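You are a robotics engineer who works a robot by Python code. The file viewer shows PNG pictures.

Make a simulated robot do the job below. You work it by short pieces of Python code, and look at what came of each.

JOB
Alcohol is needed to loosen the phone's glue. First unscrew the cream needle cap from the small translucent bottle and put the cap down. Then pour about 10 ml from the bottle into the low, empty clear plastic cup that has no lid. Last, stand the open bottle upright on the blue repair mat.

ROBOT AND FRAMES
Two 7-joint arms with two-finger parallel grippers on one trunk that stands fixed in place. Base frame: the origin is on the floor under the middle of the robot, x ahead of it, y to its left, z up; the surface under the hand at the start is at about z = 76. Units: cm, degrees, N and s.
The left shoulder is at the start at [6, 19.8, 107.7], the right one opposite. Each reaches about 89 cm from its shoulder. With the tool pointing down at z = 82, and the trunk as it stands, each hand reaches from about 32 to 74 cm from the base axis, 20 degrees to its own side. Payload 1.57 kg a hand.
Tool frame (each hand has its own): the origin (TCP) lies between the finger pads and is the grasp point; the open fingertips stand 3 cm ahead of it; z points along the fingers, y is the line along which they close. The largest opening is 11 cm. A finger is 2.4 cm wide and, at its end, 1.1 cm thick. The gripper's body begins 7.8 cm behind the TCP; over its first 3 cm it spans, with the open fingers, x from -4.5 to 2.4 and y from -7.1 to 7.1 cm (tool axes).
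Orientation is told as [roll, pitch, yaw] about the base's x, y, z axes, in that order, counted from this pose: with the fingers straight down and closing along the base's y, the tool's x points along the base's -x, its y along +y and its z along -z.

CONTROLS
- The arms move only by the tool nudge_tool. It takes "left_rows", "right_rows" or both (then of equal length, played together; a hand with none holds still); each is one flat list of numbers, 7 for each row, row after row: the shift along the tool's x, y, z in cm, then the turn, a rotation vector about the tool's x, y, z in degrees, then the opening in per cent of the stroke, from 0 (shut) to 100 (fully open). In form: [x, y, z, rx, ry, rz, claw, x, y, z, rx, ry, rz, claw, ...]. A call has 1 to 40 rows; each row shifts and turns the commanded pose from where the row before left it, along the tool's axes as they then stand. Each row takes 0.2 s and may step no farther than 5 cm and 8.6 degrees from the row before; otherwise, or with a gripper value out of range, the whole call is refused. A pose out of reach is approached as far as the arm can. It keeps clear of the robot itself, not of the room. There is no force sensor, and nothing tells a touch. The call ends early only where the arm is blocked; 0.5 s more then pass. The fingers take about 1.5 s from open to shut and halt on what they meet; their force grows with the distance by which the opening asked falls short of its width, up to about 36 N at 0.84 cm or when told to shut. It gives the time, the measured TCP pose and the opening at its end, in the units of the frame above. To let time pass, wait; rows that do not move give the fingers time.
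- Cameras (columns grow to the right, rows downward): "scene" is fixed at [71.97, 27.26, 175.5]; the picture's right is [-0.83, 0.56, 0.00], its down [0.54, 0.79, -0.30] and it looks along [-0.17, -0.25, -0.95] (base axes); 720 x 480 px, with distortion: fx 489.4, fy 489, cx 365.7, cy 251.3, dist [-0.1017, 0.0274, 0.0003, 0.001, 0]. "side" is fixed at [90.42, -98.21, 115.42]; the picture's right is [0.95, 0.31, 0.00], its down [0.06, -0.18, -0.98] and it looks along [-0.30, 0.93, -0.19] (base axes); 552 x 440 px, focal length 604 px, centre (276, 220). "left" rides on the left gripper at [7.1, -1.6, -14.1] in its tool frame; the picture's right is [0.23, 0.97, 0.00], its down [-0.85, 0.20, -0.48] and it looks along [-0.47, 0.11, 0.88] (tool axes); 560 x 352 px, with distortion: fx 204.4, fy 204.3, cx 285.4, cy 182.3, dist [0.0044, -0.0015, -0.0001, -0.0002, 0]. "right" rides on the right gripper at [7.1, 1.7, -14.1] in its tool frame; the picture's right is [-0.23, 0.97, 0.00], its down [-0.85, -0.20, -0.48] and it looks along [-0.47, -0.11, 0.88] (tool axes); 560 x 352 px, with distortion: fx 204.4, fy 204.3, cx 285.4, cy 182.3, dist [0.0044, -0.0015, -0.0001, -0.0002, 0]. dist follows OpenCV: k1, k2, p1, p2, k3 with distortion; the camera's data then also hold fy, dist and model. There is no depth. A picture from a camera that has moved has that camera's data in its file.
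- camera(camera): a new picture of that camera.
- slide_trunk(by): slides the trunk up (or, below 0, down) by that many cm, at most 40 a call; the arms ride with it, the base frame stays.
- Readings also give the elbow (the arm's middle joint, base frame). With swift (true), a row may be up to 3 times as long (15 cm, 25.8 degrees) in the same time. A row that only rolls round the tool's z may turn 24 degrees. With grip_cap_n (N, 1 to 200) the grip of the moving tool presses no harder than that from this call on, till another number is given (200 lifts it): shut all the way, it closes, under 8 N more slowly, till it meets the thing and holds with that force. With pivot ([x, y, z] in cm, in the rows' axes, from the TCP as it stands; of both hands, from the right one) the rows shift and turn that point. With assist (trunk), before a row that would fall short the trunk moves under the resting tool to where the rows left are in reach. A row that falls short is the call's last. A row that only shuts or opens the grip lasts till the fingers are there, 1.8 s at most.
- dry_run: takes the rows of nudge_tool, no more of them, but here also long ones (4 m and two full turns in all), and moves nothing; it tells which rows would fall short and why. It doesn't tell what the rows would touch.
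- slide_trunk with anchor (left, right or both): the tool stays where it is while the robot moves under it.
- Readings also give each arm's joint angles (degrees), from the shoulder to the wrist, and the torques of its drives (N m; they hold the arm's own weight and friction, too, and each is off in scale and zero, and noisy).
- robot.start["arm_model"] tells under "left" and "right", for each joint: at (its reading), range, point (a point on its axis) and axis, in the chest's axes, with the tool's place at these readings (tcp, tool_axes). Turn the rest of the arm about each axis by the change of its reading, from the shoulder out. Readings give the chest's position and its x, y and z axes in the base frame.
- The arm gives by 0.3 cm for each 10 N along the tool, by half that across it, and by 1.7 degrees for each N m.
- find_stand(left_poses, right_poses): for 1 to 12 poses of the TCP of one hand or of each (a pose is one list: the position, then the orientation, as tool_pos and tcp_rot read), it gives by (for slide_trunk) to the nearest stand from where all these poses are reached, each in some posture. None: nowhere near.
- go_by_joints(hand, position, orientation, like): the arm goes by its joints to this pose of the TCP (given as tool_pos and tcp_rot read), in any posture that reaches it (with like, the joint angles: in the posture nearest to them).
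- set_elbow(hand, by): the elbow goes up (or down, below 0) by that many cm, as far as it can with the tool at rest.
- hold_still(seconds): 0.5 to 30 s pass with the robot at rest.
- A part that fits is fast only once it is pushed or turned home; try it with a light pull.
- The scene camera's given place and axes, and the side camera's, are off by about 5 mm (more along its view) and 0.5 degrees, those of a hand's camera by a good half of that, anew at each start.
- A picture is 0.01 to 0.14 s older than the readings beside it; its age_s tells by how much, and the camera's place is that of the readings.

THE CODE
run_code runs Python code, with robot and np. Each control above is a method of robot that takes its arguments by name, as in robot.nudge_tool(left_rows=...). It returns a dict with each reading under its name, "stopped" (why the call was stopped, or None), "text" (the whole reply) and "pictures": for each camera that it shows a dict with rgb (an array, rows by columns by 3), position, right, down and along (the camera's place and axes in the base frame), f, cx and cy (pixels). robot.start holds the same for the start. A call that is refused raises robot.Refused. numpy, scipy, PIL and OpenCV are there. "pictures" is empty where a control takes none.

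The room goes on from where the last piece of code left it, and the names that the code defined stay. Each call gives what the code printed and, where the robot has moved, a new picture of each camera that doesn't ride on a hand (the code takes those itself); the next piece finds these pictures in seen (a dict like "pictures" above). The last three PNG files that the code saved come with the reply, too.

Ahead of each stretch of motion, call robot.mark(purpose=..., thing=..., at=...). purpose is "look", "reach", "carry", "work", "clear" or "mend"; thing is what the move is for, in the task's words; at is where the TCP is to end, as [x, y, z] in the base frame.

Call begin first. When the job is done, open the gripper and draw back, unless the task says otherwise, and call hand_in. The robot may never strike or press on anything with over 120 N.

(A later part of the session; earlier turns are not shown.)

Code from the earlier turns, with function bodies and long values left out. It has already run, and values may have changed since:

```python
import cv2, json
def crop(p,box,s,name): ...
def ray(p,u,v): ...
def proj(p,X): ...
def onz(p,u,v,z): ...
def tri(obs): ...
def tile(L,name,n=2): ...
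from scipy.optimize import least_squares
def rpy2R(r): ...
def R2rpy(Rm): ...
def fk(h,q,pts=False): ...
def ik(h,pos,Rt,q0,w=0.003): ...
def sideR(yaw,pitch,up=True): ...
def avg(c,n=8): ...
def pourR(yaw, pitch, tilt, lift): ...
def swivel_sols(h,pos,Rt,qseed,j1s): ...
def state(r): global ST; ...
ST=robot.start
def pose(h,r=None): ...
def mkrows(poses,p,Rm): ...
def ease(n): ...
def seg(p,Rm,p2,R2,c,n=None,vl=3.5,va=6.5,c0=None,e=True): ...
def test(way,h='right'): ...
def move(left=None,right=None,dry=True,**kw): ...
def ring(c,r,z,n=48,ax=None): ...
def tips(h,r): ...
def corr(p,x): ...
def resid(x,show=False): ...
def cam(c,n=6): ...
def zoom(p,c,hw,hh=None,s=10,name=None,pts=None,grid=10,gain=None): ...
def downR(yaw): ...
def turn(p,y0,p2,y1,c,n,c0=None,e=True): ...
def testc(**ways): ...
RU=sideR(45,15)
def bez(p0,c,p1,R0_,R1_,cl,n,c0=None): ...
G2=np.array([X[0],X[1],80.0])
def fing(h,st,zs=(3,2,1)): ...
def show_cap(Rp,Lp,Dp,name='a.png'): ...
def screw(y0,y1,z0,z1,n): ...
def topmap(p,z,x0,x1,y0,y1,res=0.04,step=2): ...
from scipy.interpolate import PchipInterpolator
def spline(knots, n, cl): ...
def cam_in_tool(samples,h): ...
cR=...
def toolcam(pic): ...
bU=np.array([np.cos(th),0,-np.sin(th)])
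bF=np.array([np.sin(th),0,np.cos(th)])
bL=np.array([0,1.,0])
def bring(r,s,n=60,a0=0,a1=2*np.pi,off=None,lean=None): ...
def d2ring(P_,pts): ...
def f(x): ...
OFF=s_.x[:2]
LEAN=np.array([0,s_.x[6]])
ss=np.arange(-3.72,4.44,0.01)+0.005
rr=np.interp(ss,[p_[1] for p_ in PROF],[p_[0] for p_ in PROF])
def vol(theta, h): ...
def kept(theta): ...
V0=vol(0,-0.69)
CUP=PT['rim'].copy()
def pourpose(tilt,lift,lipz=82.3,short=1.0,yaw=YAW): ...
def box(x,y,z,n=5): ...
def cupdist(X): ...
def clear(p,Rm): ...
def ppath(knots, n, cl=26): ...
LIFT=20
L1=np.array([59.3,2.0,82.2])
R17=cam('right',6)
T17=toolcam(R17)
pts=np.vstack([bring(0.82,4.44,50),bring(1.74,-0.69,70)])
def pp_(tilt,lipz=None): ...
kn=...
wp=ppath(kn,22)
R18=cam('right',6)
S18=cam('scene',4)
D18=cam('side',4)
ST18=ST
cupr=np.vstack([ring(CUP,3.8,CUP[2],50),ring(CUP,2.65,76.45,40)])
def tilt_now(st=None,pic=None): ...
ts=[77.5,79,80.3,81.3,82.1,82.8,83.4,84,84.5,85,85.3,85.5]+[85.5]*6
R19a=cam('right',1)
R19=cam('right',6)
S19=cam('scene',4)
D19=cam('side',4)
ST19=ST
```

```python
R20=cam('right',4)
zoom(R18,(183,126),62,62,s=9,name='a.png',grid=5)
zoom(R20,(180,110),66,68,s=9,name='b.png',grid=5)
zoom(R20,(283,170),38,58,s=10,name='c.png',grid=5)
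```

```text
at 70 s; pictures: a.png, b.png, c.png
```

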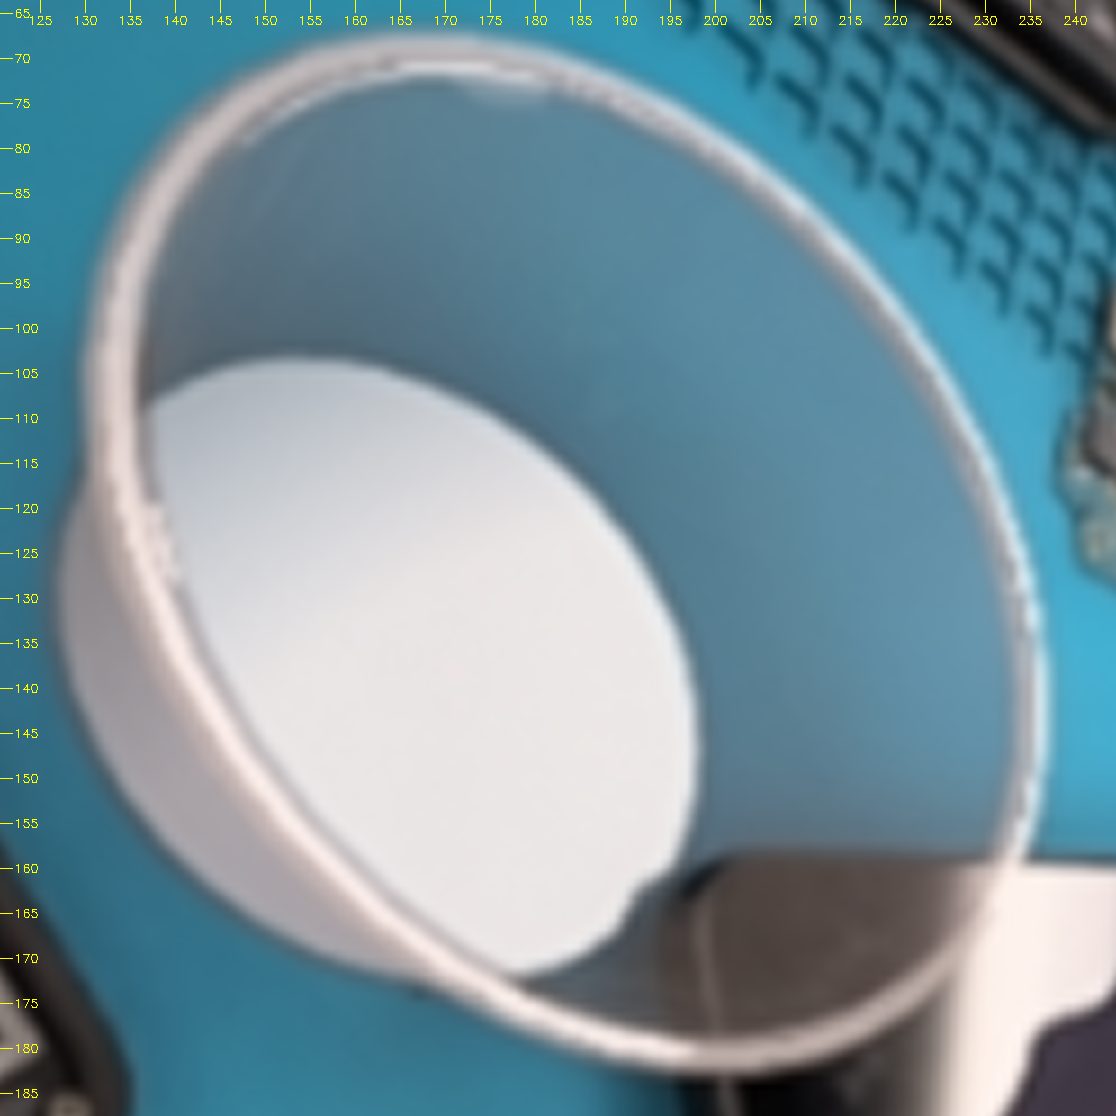

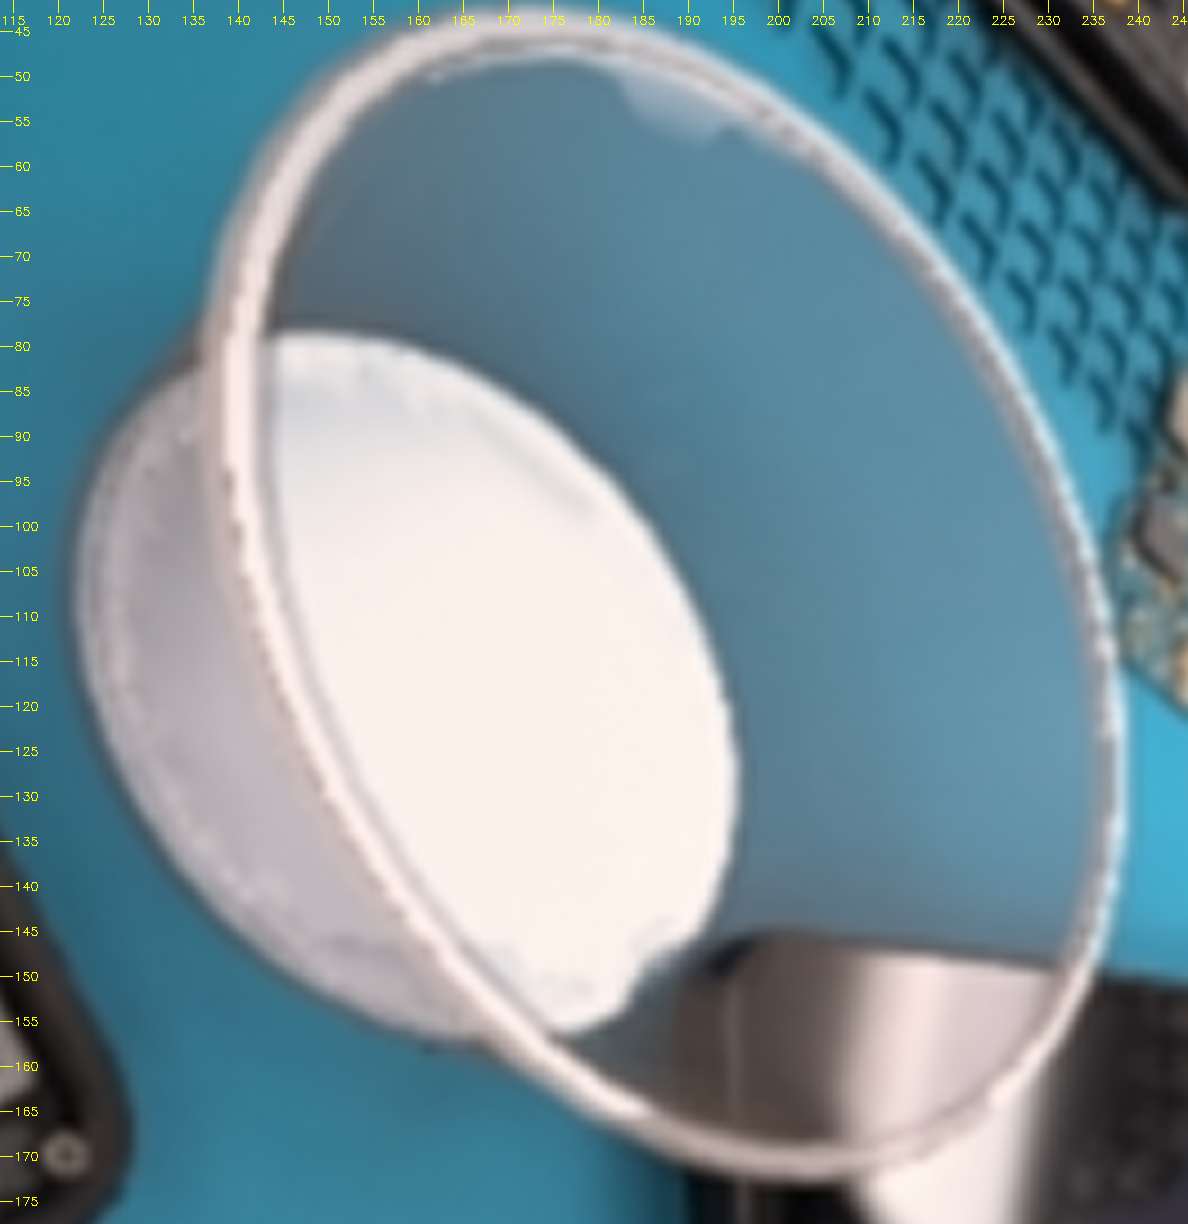

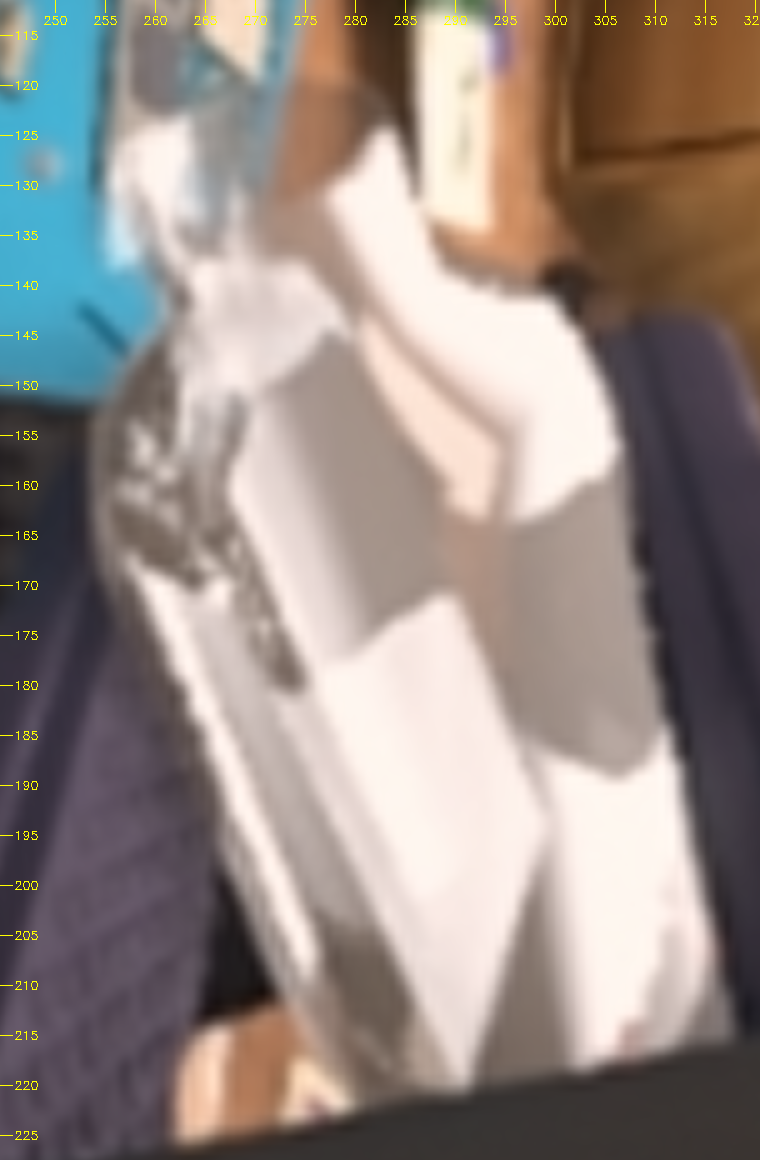

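```python
from scipy.ndimage import map_coordinates, gaussian_filter1d
def edges(pic,P_,sign,half=3.5,ch=0):
    uv=proj(pic,P_); t=np.roll(uv,-1,0)-np.roll(uv,1,0); t/=np.linalg.norm(t,axis=1)[:,None]
    n=np.c_[t[:,1],-t[:,0]]; n*=np.sign(np.sum(n*(uv-uv.mean(0)),1))[:,None]
    d=np.arange(-half,half+.01,0.1); im=np.asarray(pic['rgb'],float)[...,ch]
    Q=uv[:,None,:]+d[None,:,None]*n[:,None,:]
    pr=map_coordinates(im,[Q[...,1],Q[...,0]],order=3,mode='nearest')
    g=np.gradient(gaussian_filter1d(pr,4,axis=1),0.1,axis=1)*sign
    k=g.argmax(1); return uv+d[k][:,None]*n,n,g.max(1)*((k>2)&(k<len(d)-3))
def fitring(pic,model,x0,sign,mask=None,half=(5,3,2),gmin=8,ch=0):
    x=np.array(x0,float)
    for hf in half:
        P_=model(x); e,n,g=edges(pic,P_,sign,hf,ch); ok=g>gmin
        if mask is not None: ok&=mask(e)
        s=least_squares(lambda x:np.sum((proj(pic,model(x))-e)*n,1)[ok],x,loss='soft_l1',f_scale=0.3,x_scale=0.1); x=s.x
    return x,np.sqrt(np.mean(np.minimum(s.fun**2,1))),ok.sum()
def cupfit(pic,show=None,z0=76.5):
    xr,e1,n1=fitring(pic,lambda x:ring(x,3.82,x[2],120),CUP,-1,half=(7,4,2))
    xd,e2,n2=fitring(pic,lambda x:ring(xr,x[0],xr[2]-x[1],120),[2.7,CUP[2]-z0],-1,half=(5,3,2),gmin=12)
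    print('rim',xr.round(3).tolist(),round(e1,2),n1,'disc r,depth',xd.round(3).tolist(),round(e2,2),n2)
    if show: 
        c=proj(pic,xr-[0,0,1])[0]; return xr,xd,zoom(pic,c,68,72,s=6,pts=np.vstack([ring(xr,3.82,xr[2],120),ring(xr,xd[0],xr[2]-xd[1],120)]))
    return xr,xd
xr0,xd0,a=cupfit(R18,1); xr1,xd1,b=cupfit(R20,1,76.7); cupfit(R19,None,76.7); cupfit(R19a,None,76.6)
tile([a,b],'a.png')
def cupvol(xd): h=xd0[1]-xd[1]; r0=xd0[0]; r1=r0+h*(3.62-r0)/xd0[1]; return np.pi*h*(r0*r0+r0*r1+r1*r1)/3
print(cupvol(xd1))
```

```text
rim [70.653, 22.727, 79.79] 0.38 113 disc r,depth [2.653, 3.545] 0.28 117
rim [70.586, 22.723, 79.772] 0.36 114 disc r,depth [2.656, 3.549] 0.35 118
rim [70.594, 22.721, 79.774] 0.36 114 disc r,depth [2.656, 3.548] 0.35 118
rim [70.585, 22.724, 79.775] 0.36 113 disc r,depth [2.654, 3.549] 0.37 118
-0.07776480387273277
at 70 s; pictures: a.png
```

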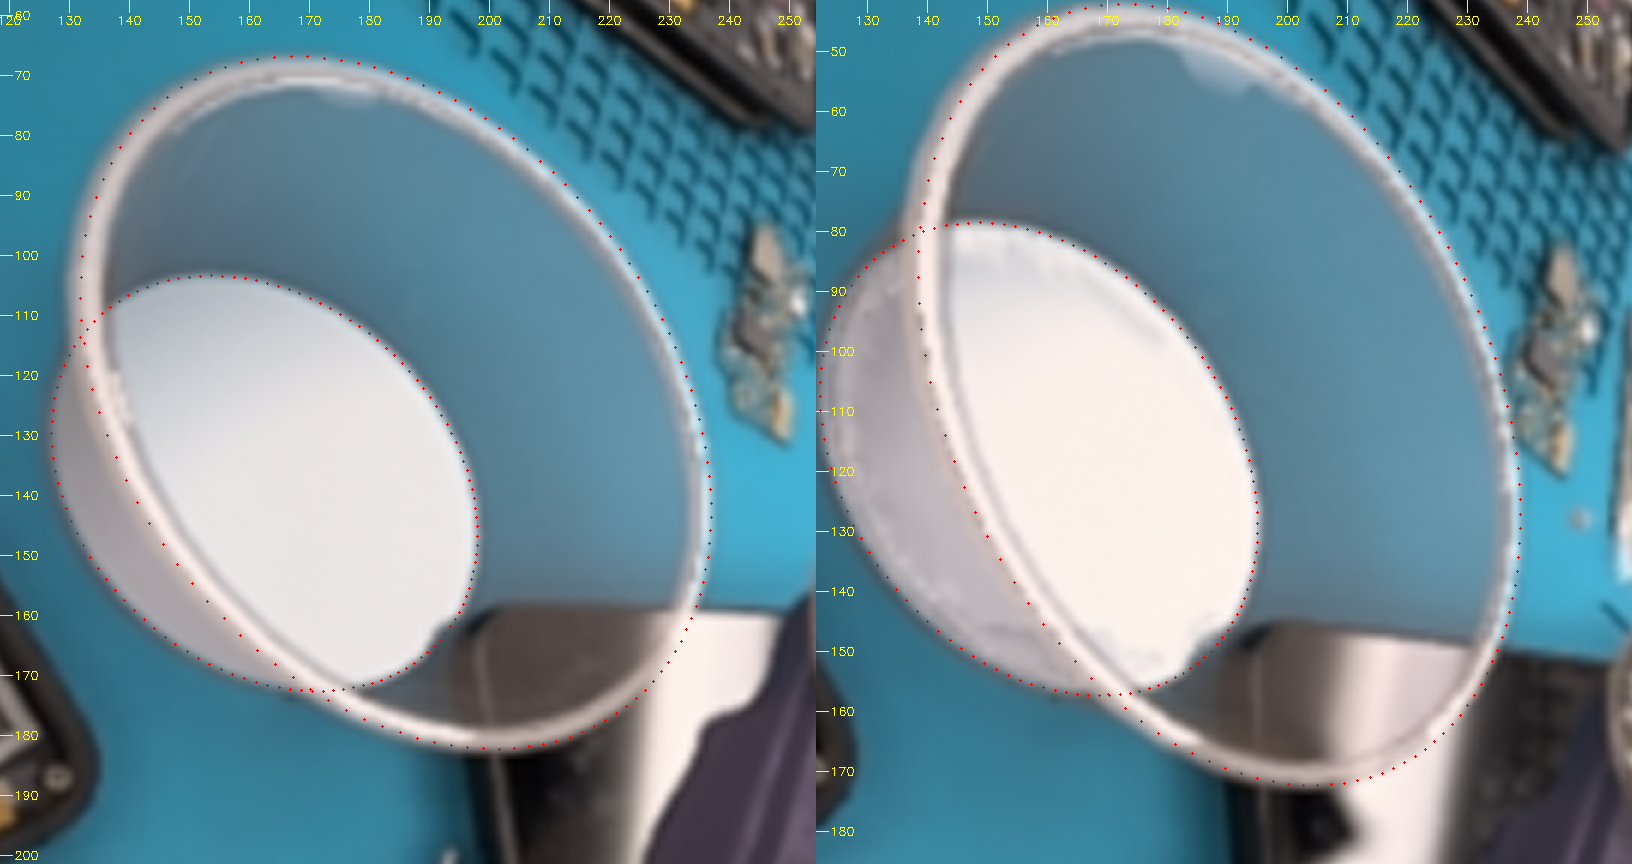

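```python
from scipy.optimize import brentq
def surf(V,st,pic=None):
    # outline of the liquid's surface in the tool frame
    p,Rm=pose('right',st); up=Rm[2]
    u=bU+np.radians(LEAN[1])*bL; u/=np.linalg.norm(u)
    c=up@u; e1=up-c*u; sn=np.linalg.norm(e1); e1/=sn; e2=np.cross(u,e1)
    theta=np.degrees(np.arccos(c)); h=brentq(lambda h:vol(theta,h)-V,-6,6)
    d=(h-ss*c)/sn; ok=np.abs(d)<rr; w=np.sqrt(np.maximum(rr**2-d**2,0))
    o=OFF[0]*bF+OFF[1]*bL
    A=o+np.outer(ss,u)+np.outer(d,e1)
    return np.vstack([(A+np.outer(w,e2))[ok][::12],(A-np.outer(w,e2))[ok][::12]])
T18,T20=toolcam(R18),toolcam(R20)
tile([zoom(T18,(283,170),34,56,s=8,grid=5,pts=surf(V0,ST18)),zoom(T20,(283,170),34,56,s=8,grid=5,pts=surf(V0-2,ST19)),zoom(T20,(283,170),34,56,s=8,grid=5,pts=surf(V0-6,ST19))],'a.png',3)
g=dict(R20); gr=np.asarray(R20['rgb'])[...,0]; hp=gr-cv2.GaussianBlur(gr,(0,0),3); g['rgb']=np.dstack([hp]*3)
zoom(g,(160,118),44,44,s=12,gain=(-14,14),name='b.png',grid=5,pts=ring(xr1,2.45,xr1[2]-3.4,60))
tile([zoom(T18,(283,170),34,56,s=8,grid=5),zoom(toolcam(R19a),(283,170),34,56,s=8,grid=5),zoom(T20,(283,170),34,56,s=8,grid=5)],'c.png',3)
```

```text
at 70 s; pictures: a.png, b.png, c.png
```

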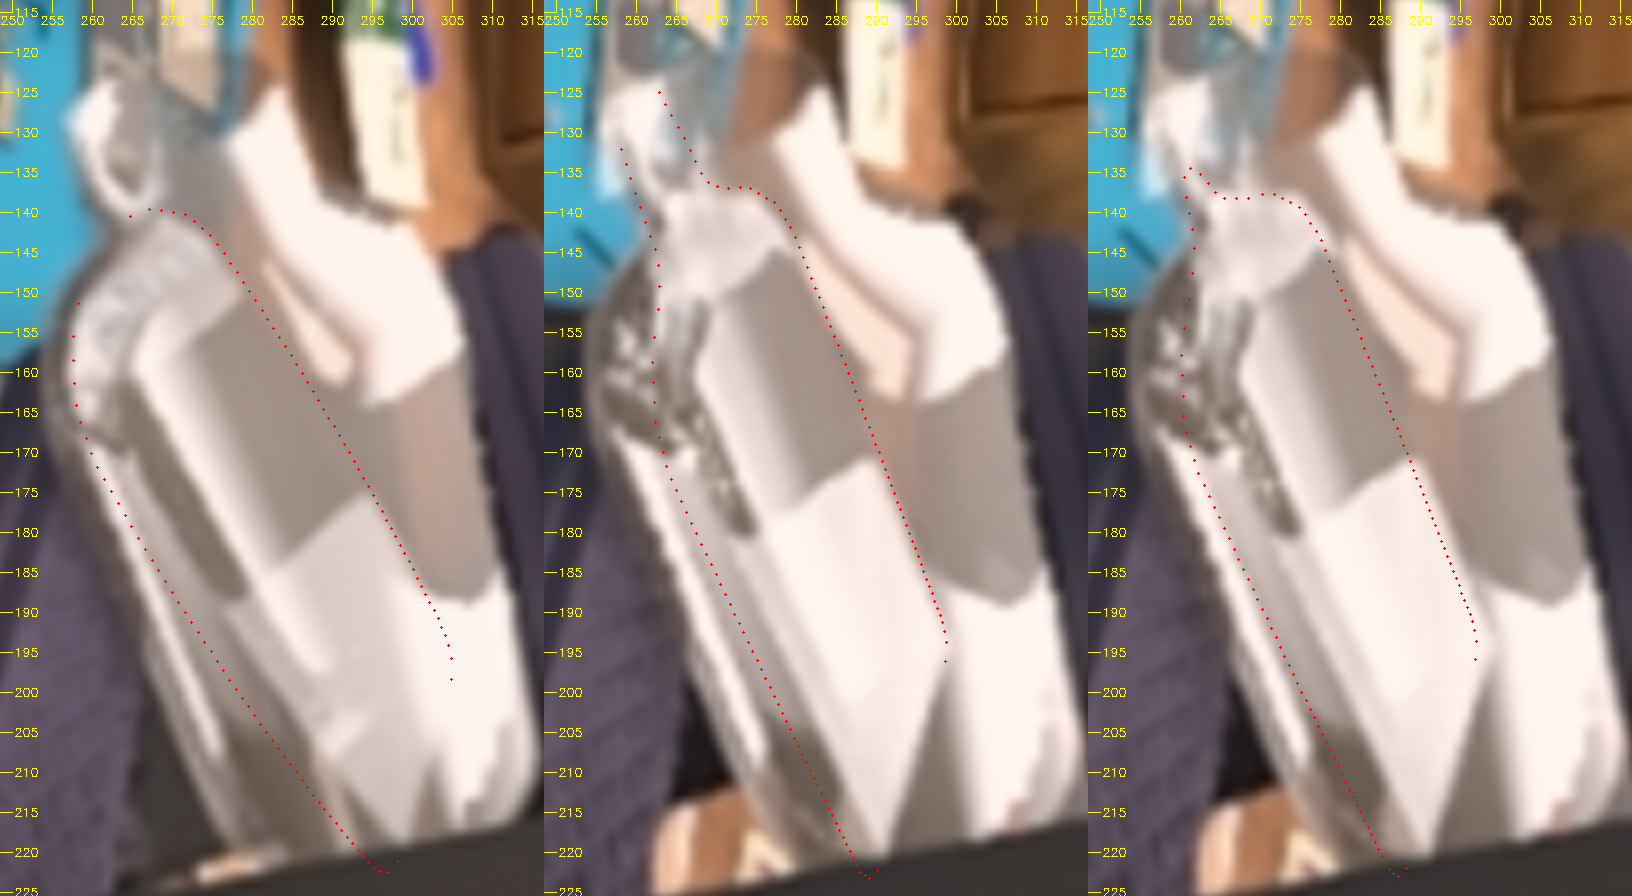

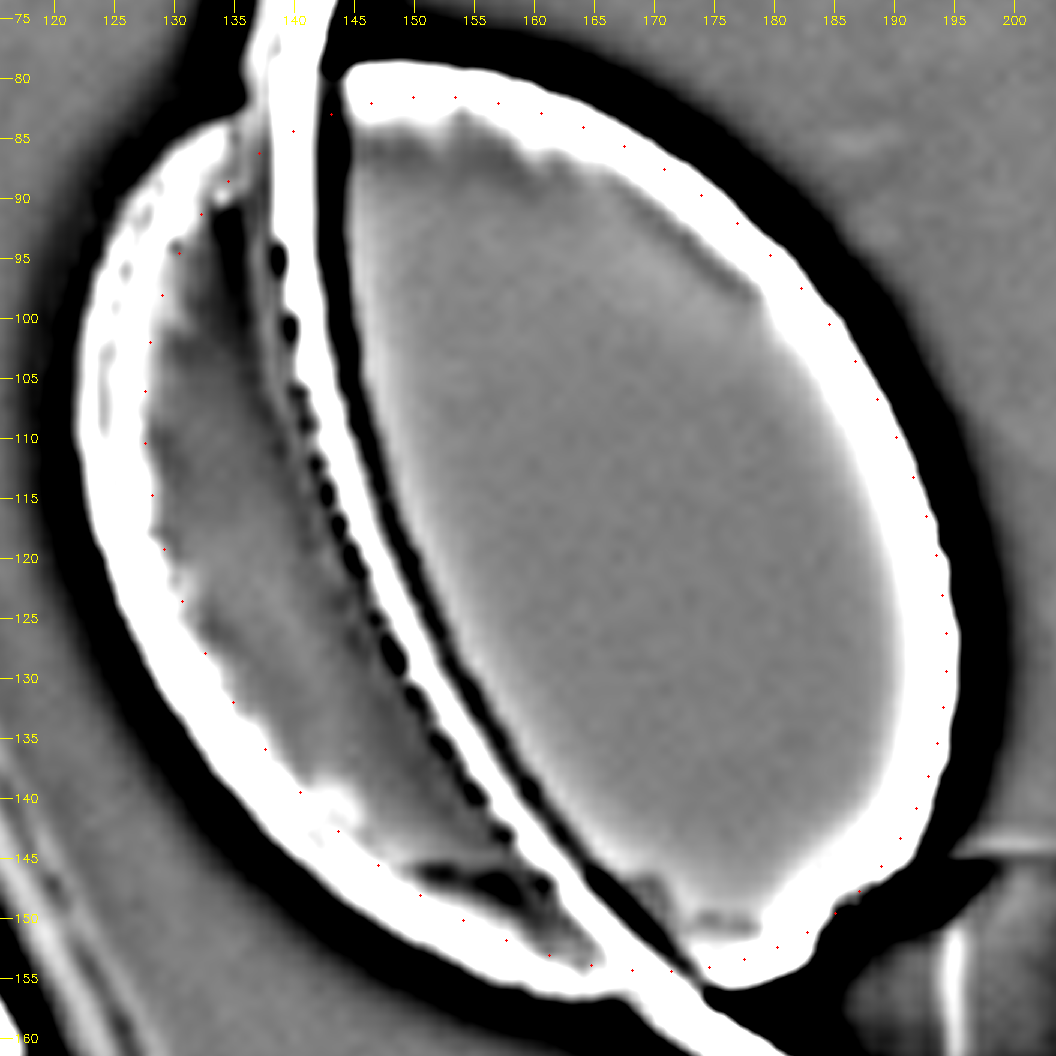

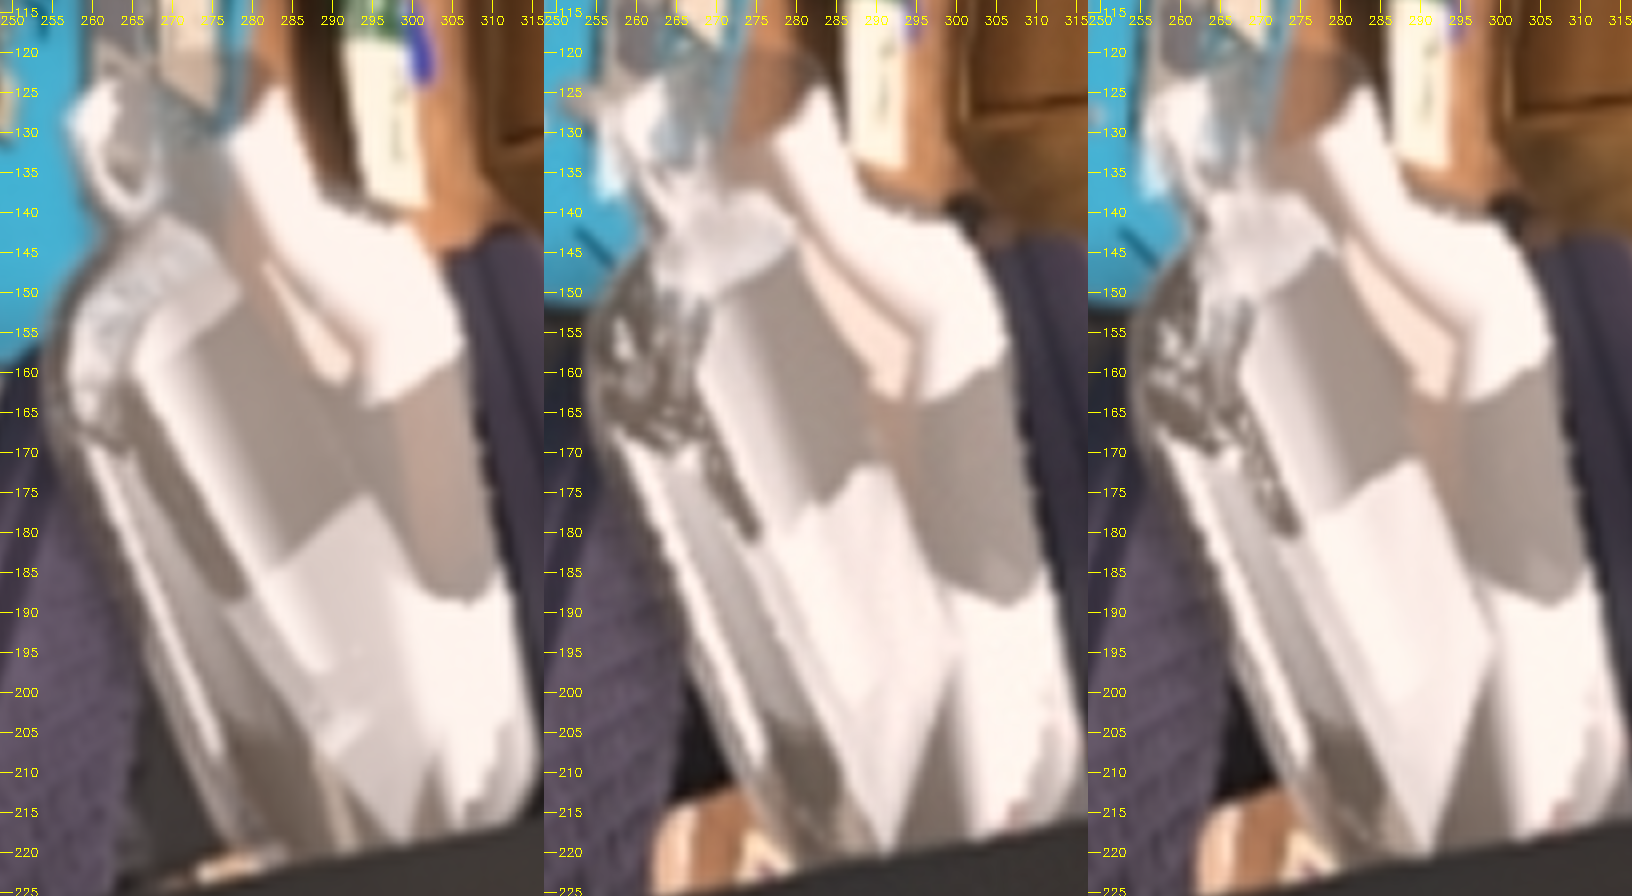

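```python
ts=[86,86.5,87,87.5,87.9,88.2,88.3]+[88.3]*10
r=move(right=[(*pp_(t_),26) for t_ in ts])
R21a=cam('right',1); R21=cam('right',3); ST21=ST
print('tilt',tilt_now(ST21,R21))
T21=toolcam(R21)
tile([zoom(T21,(283,170),34,56,s=8,grid=5),zoom(T21,(283,170),34,56,s=8,grid=5,pts=surf(V0-6,ST21)),zoom(T21,(283,170),34,56,s=8,grid=5,pts=surf(V0-10,ST21))],'a.png',3)
xr2,xd2,b=cupfit(R21,1,76.5)
tile([zoom(R21a,(190,108),78,72,s=6),zoom(R21,(190,108),78,72,s=6)],'b.png')
```

```text
right [75.9  20.07 83.99] [70.0, -3.4, -44.2] w 3.45 err [ 0.01 -0.11  0.07] [-0.13  0.17 -0.11] q [-16.0, 83.3, 3.6, 54.7, 128.6, 19.2, -75.6] tau [-6.84, -21.49, 3.87, -7.1, 0.04, 1.25, 0.01]
t 73.0 stopped None chest [0.23, 0.16, 107.71]
tilt [88.22 88.4 ]
rim [70.73, 22.814, 79.736] 0.39 115 disc r,depth [2.737, 3.397] 0.65 119
at 73 s; pictures: scene, side, a.png, b.png
```

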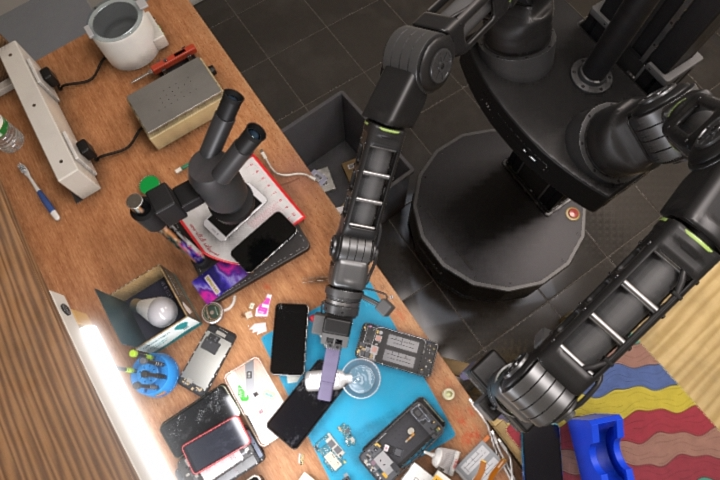

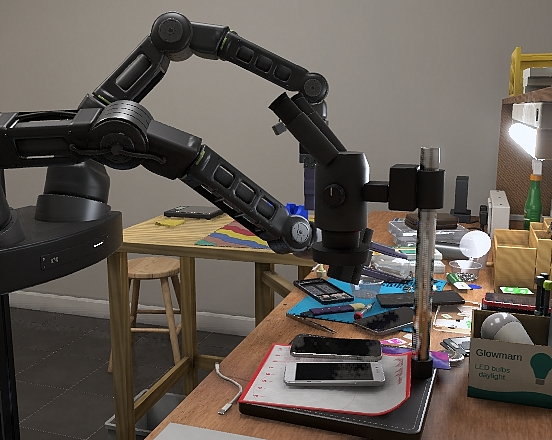

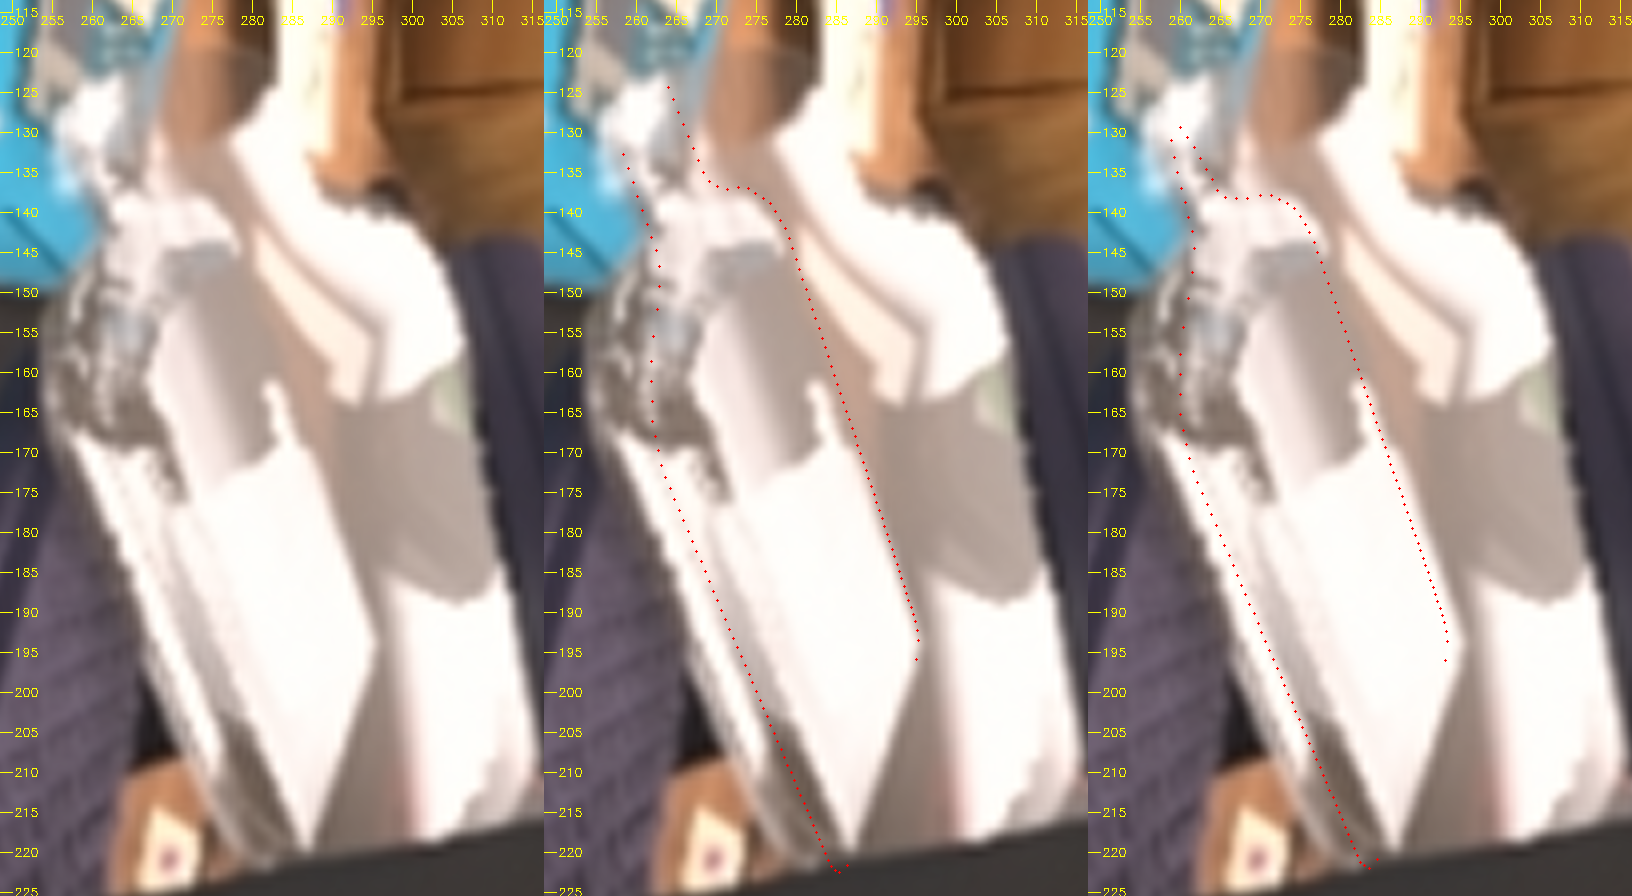

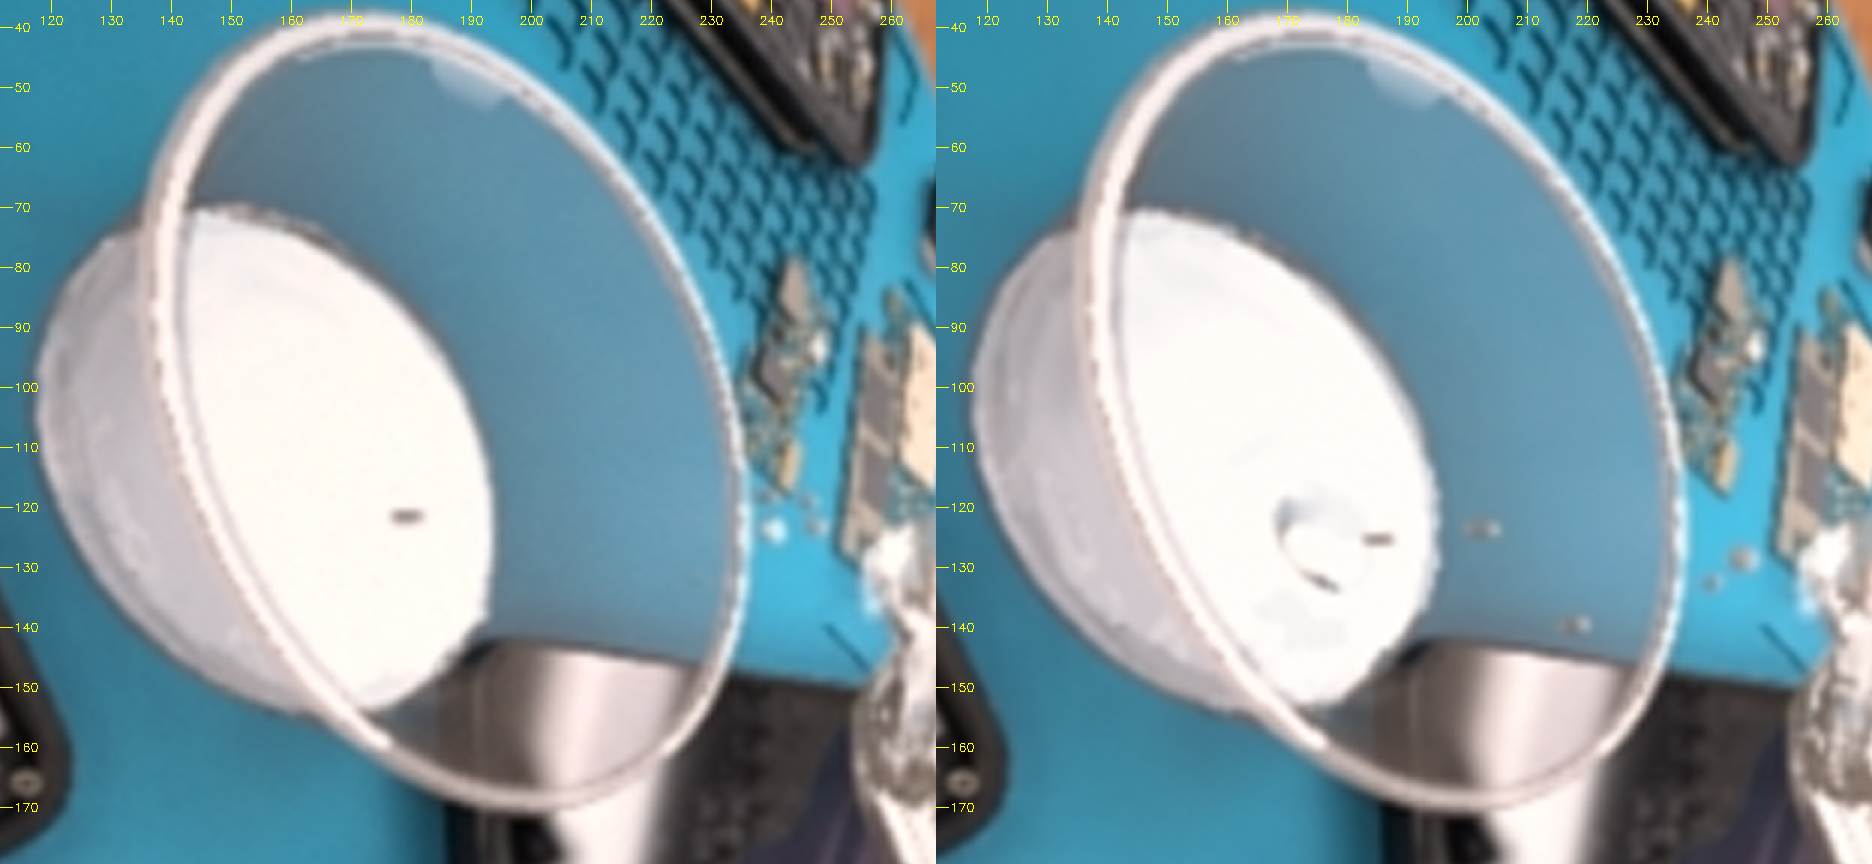

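```python
def far_edge(pic,st,V,y0,y1):
    T=toolcam(pic); out=[]
    P_=surf(V,st); uv=proj(T,P_[:len(P_)//2]); uv2=proj(T,P_[len(P_)//2:])
    if uv2[:,0].mean()>uv[:,0].mean(): uv=uv2
    uv=uv[np.argsort(uv[:,1])]
    im=(np.asarray(pic['rgb'],float)[...,2]/255)**2.2
    for y in range(y0,y1):
        x=np.interp(y,uv[:,1],uv[:,0]); d=np.arange(-4,4.01,0.05)
        pr=map_coordinates(im,[np.full(len(d),y),x+d],order=3); g=-np.gradient(gaussian_filter1d(pr,8))
        out.append(d[g.argmax()])
    return np.median(out)
def bottle_out(pic,st,y0=175,y1=184):
    Vs=np.array([0,3,6,9,12.]); e=np.array([far_edge(pic,st,V0-v,y0,y1) for v in Vs]); ok=np.abs(e)<2.6
    k=np.polyfit(e[ok],Vs[ok],1) if ok.sum()>1 else [np.nan]*2; return round(k[1],2)
def cup_level(pic):
    xr,e1,n1=fitring(pic,lambda x:ring(x,3.82,x[2],120),[70.7,22.8,79.75],-1,half=(7,4,2))
    c=proj(pic,xr-[0,0,3.3])[0]
    m=lambda e:(e[:,0]-c[0]>0)&(e[:,1]<c[1]+24)
    h,e2,n2=fitring(pic,lambda x:ring(xr,2.653+0.273*x[0],xr[2]-3.547+x[0],160),[0.25],-1,mask=m,half=(5,3,2.5),gmin=12)
    h=h[0]; r1=2.653+0.273*h
    return round(h,3),round(np.pi*h*(2.653**2+2.653*r1+r1*r1)/3,2),xr
R22=cam('right',3)
for n,pic,st in [('R18',R18,ST18),('R19a',R19a,ST19),('R20',R20,ST19),('R21a',R21a,ST21),('R21',R21,ST21),('R22',R22,ST21)]:
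    print(n,'bottle',bottle_out(pic,st,178,184),'cup',cup_level(pic)[:2])
h,v,xr=cup_level(R22)
tile([zoom(R22,(157,112),44,48,s=9,gain=(90,255)),zoom(R22,(157,112),44,48,s=9,gain=(90,255),pts=np.vstack([ring(xr,2.653+0.273*h,xr[2]-3.547+h,80)]))],'b.png')
```

```text
R18 bottle 0.34 cup (np.float64(0.003), np.float64(0.07))
R19a bottle 1.45 cup (np.float64(0.007), np.float64(0.16))
R20 bottle 3.15 cup (np.float64(0.008), np.float64(0.19))
R21a bottle 7.36 cup (np.float64(0.168), np.float64(3.79))
R21 bottle 7.14 cup (np.float64(0.253), np.float64(5.74))
R22 bottle 7.22 cup (np.float64(0.249), np.float64(5.65))
at 73 s; pictures: b.png
```

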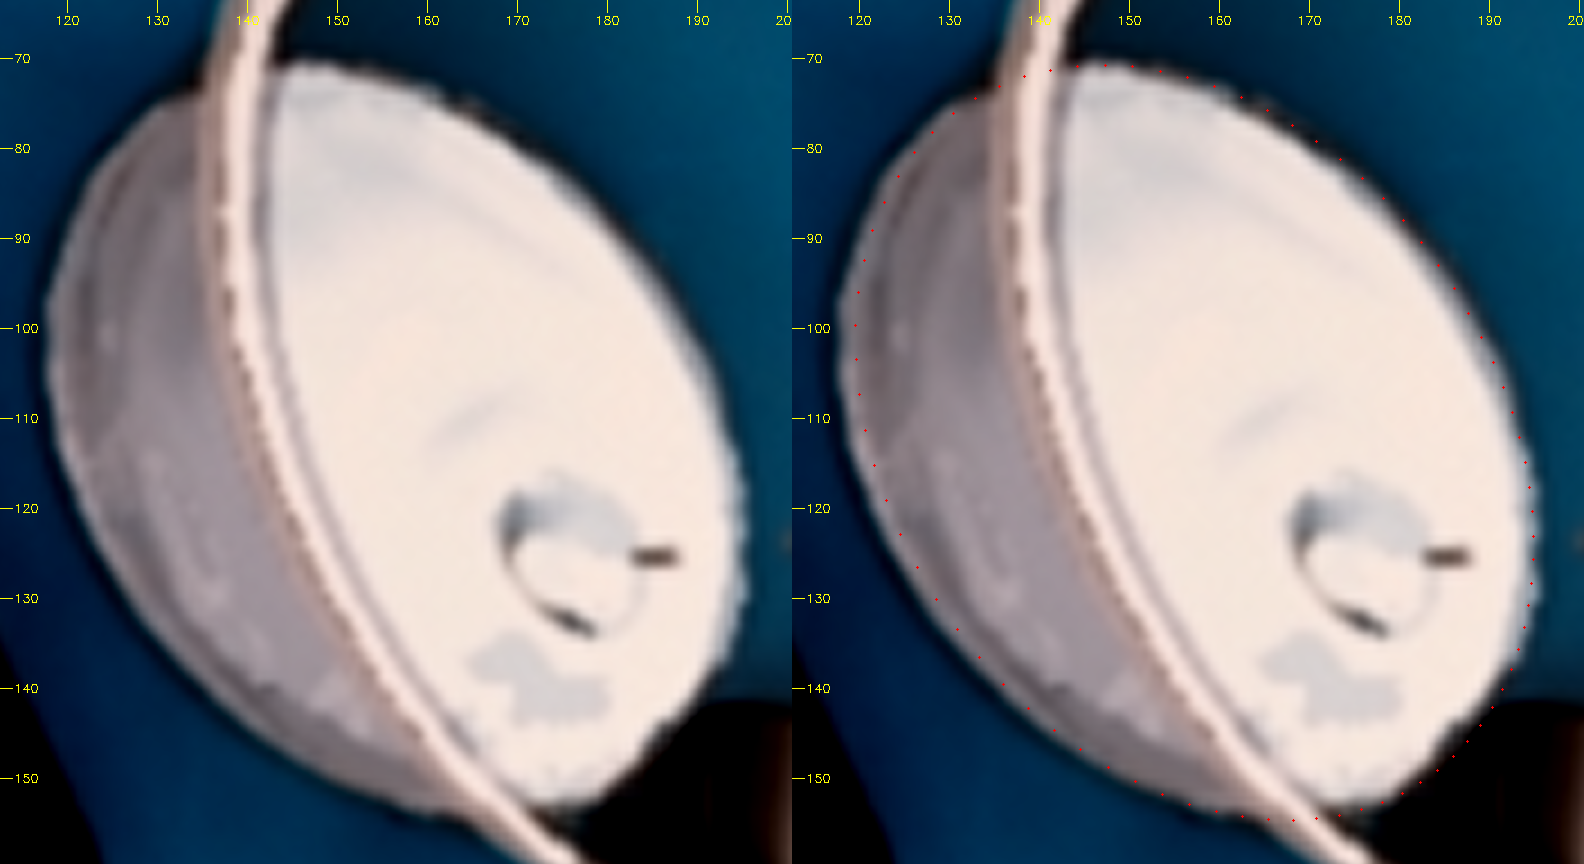

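```python
ts=[88.8,89.3,89.6,89.8]+[89.8]*8
r=move(right=[(*pp_(t_),26) for t_ in ts])
R23a=cam('right',1); R23=cam('right',3); ST23=ST
print('tilt',tilt_now(ST23,R23))
def bottle_out(pic,st,y0=178,y1=184):
    Vs=np.arange(0,16,2.); e=np.array([far_edge(pic,st,V0-v,y0,y1) for v in Vs]); ok=np.abs(e)<2.4
    k=np.polyfit(e[ok],Vs[ok],1) if ok.sum()>1 else [np.nan]*2; return round(k[1],2)
for n,pic,st in [('R23a',R23a,ST23),('R23',R23,ST23)]:
    print(n,'bottle',bottle_out(pic,st),'cup',cup_level(pic)[:2])
h,v,xr=cup_level(R23); T23=toolcam(R23)
tile([zoom(R23,(157,108),44,56,s=8,gain=(60,255),pts=ring(xr,2.653+0.273*h,xr[2]-3.547+h,80)),zoom(T23,(283,170),44,56,s=8,grid=5,pts=surf(V0-10,ST23))],'b.png')
```

```text
right [75.86 20.12 84.02] [70.2, -4.7, -44.2] w 3.45 err [-0.01 -0.07 -0.01] [-0.14  0.4  -0.1 ] q [-16.7, 83.3, 2.5, 55.1, 131.2, 20.2, -78.0] tau [-6.87, -21.37, 3.55, -7.43, 0.02, 1.3, 0.06]
t 75.7 stopped None chest [0.23, 0.16, 107.71]
tilt [89.53 89.57]
R23a bottle 8.69 cup (np.float64(0.265), np.float64(6.03))
R23 bottle 8.57 cup (np.float64(0.267), np.float64(6.06))
at 76 s; pictures: scene, side, b.png
```

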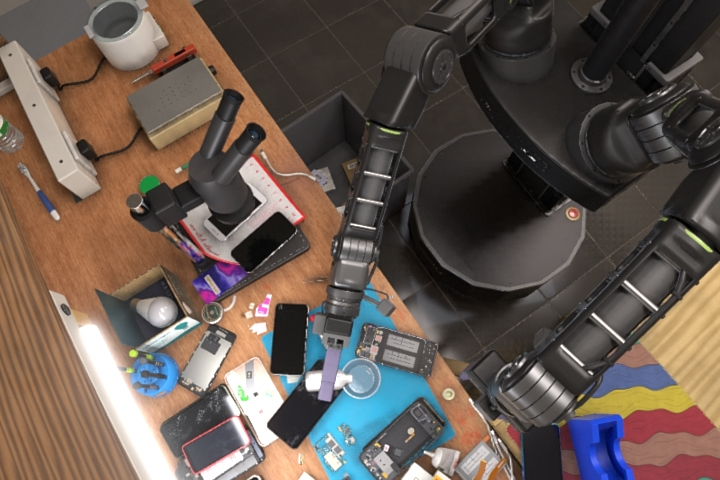

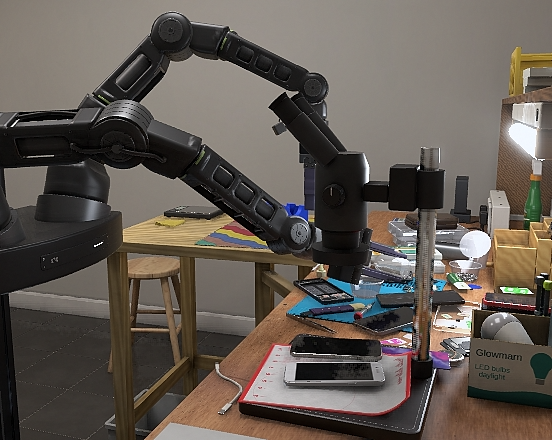

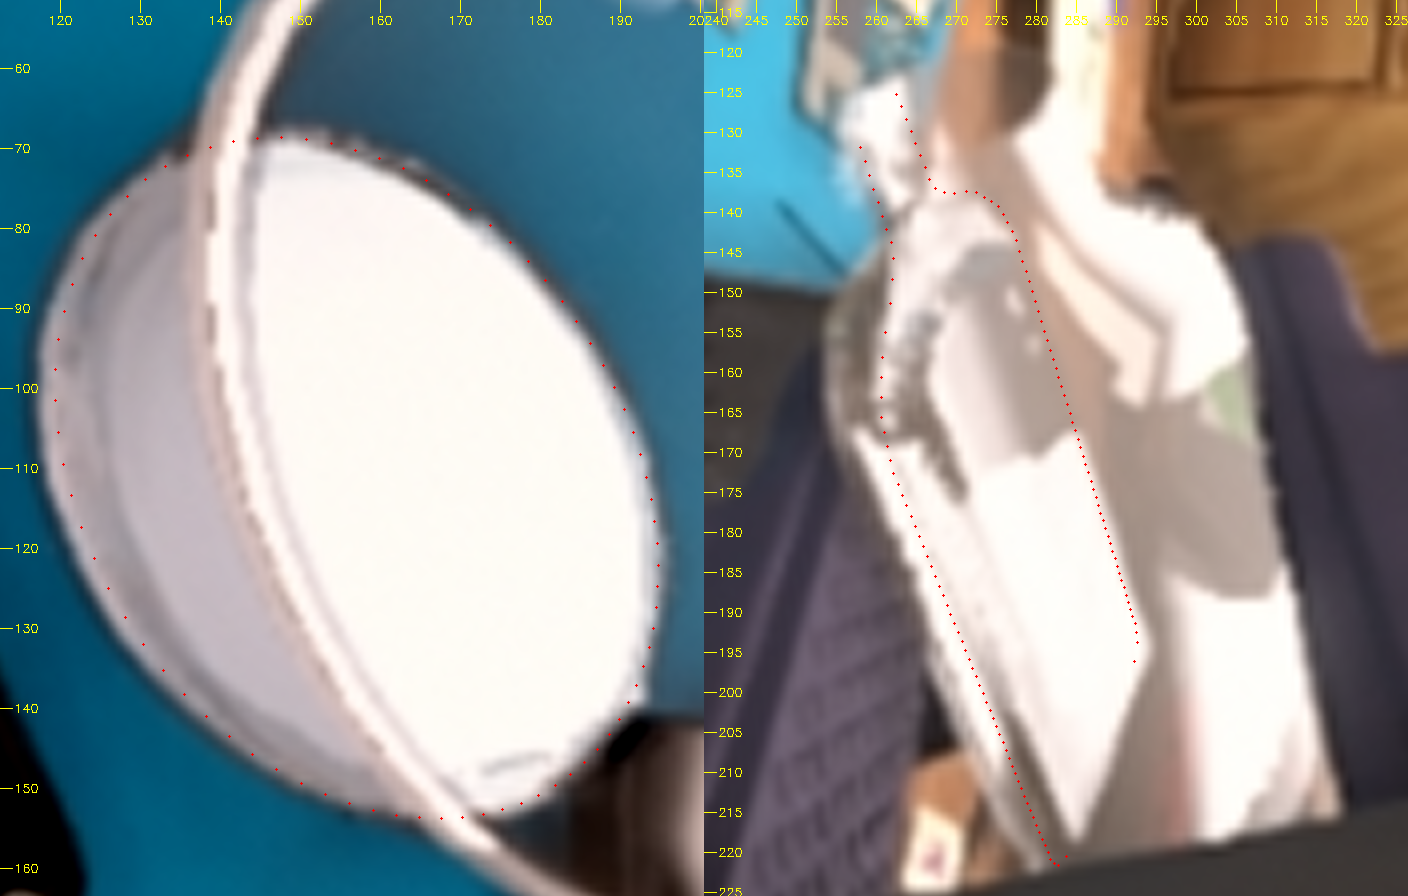

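```python
R24=cam('right',8)
h,v,xr=cup_level(R24)
def unwrap(pic,xr,a0,a1,n=300,hs=np.arange(1.0,-0.3,-0.005)):
    # the cup's far wall unrolled: rows are heights over the floor
    a=np.radians(np.linspace(a0,a1,n)); A,H=np.meshgrid(a,hs); r_=2.653+0.273*H
    P_=np.c_[(xr[0]+r_*np.cos(A)).ravel(),(xr[1]+r_*np.sin(A)).ravel(),(xr[2]-3.547+H).ravel()]
    uv=proj(pic,P_).reshape(*A.shape,2).astype(np.float32)
    return cv2.remap(np.asarray(pic['rgb'],np.float32),uv[...,0],uv[...,1],cv2.INTER_CUBIC),hs
import io
ims=[]
for n,pic in [('R18',R18),('R20',R20),('R22',R22),('R24',R24)]:
    xr_=cup_level(pic)[2]; im,hs=unwrap(pic,xr_,0,120,400)
    pr=im[:,120:330].mean(1)
    print(n,[(round(h_,2),pr[np.argmin(abs(hs-h_))].round(0).astype(int).tolist()) for h_ in np.arange(0,0.71,0.1)])
    im=np.ascontiguousarray(np.clip(im,0,255).astype(np.uint8))
    for h_ in np.arange(0,0.9,0.1):
        y=int(np.argmin(abs(hs-h_))); cv2.line(im,(0,y),(12,y),(255,0,0),1); cv2.putText(im,'%.1f'%h_,(14,y+4),0,0.35,(255,0,0),1)
    ims.append(cv2.resize(im,None,fx=1.7,fy=1.7))
tile(ims,'a.png')
zoom(R24,(200,110),90,75,s=7,name='b.png')
```

```text
R18 [(np.float64(0.0), [157, 171, 180]), (np.float64(0.1), [93, 118, 132]), (np.float64(0.2), [79, 112, 129]), (np.float64(0.3), [81, 117, 136]), (np.float64(0.4), [81, 119, 138]), (np.float64(0.5), [82, 120, 139]), (np.float64(0.6), [82, 122, 141]), (np.float64(0.7), [83, 123, 142])]
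R20 [(np.float64(0.0), [172, 180, 186]), (np.float64(0.1), [95, 118, 130]), (np.float64(0.2), [82, 114, 131]), (np.float64(0.3), [83, 119, 137]), (np.float64(0.4), [84, 121, 139]), (np.float64(0.5), [84, 122, 141]), (np.float64(0.6), [85, 124, 143]), (np.float64(0.7), [85, 125, 144])]
R22 [(np.float64(0.0), [243, 235, 232]), (np.float64(0.1), [211, 207, 207]), (np.float64(0.2), [164, 165, 168]), (np.float64(0.3), [118, 126, 133]), (np.float64(0.4), [95, 116, 128]), (np.float64(0.5), [88, 120, 137]), (np.float64(0.6), [86, 124, 142]), (np.float64(0.7), [86, 125, 144])]
R24 [(np.float64(0.0), [252, 245, 241]), (np.float64(0.1), [229, 225, 224]), (np.float64(0.2), [182, 182, 185]), (np.float64(0.3), [132, 138, 144]), (np.float64(0.4), [102, 121, 132]), (np.float64(0.5), [93, 125, 142]), (np.float64(0.6), [91, 129, 148]), (np.float64(0.7), [90, 132, 151])]
at 76 s; pictures: a.png, b.png
```

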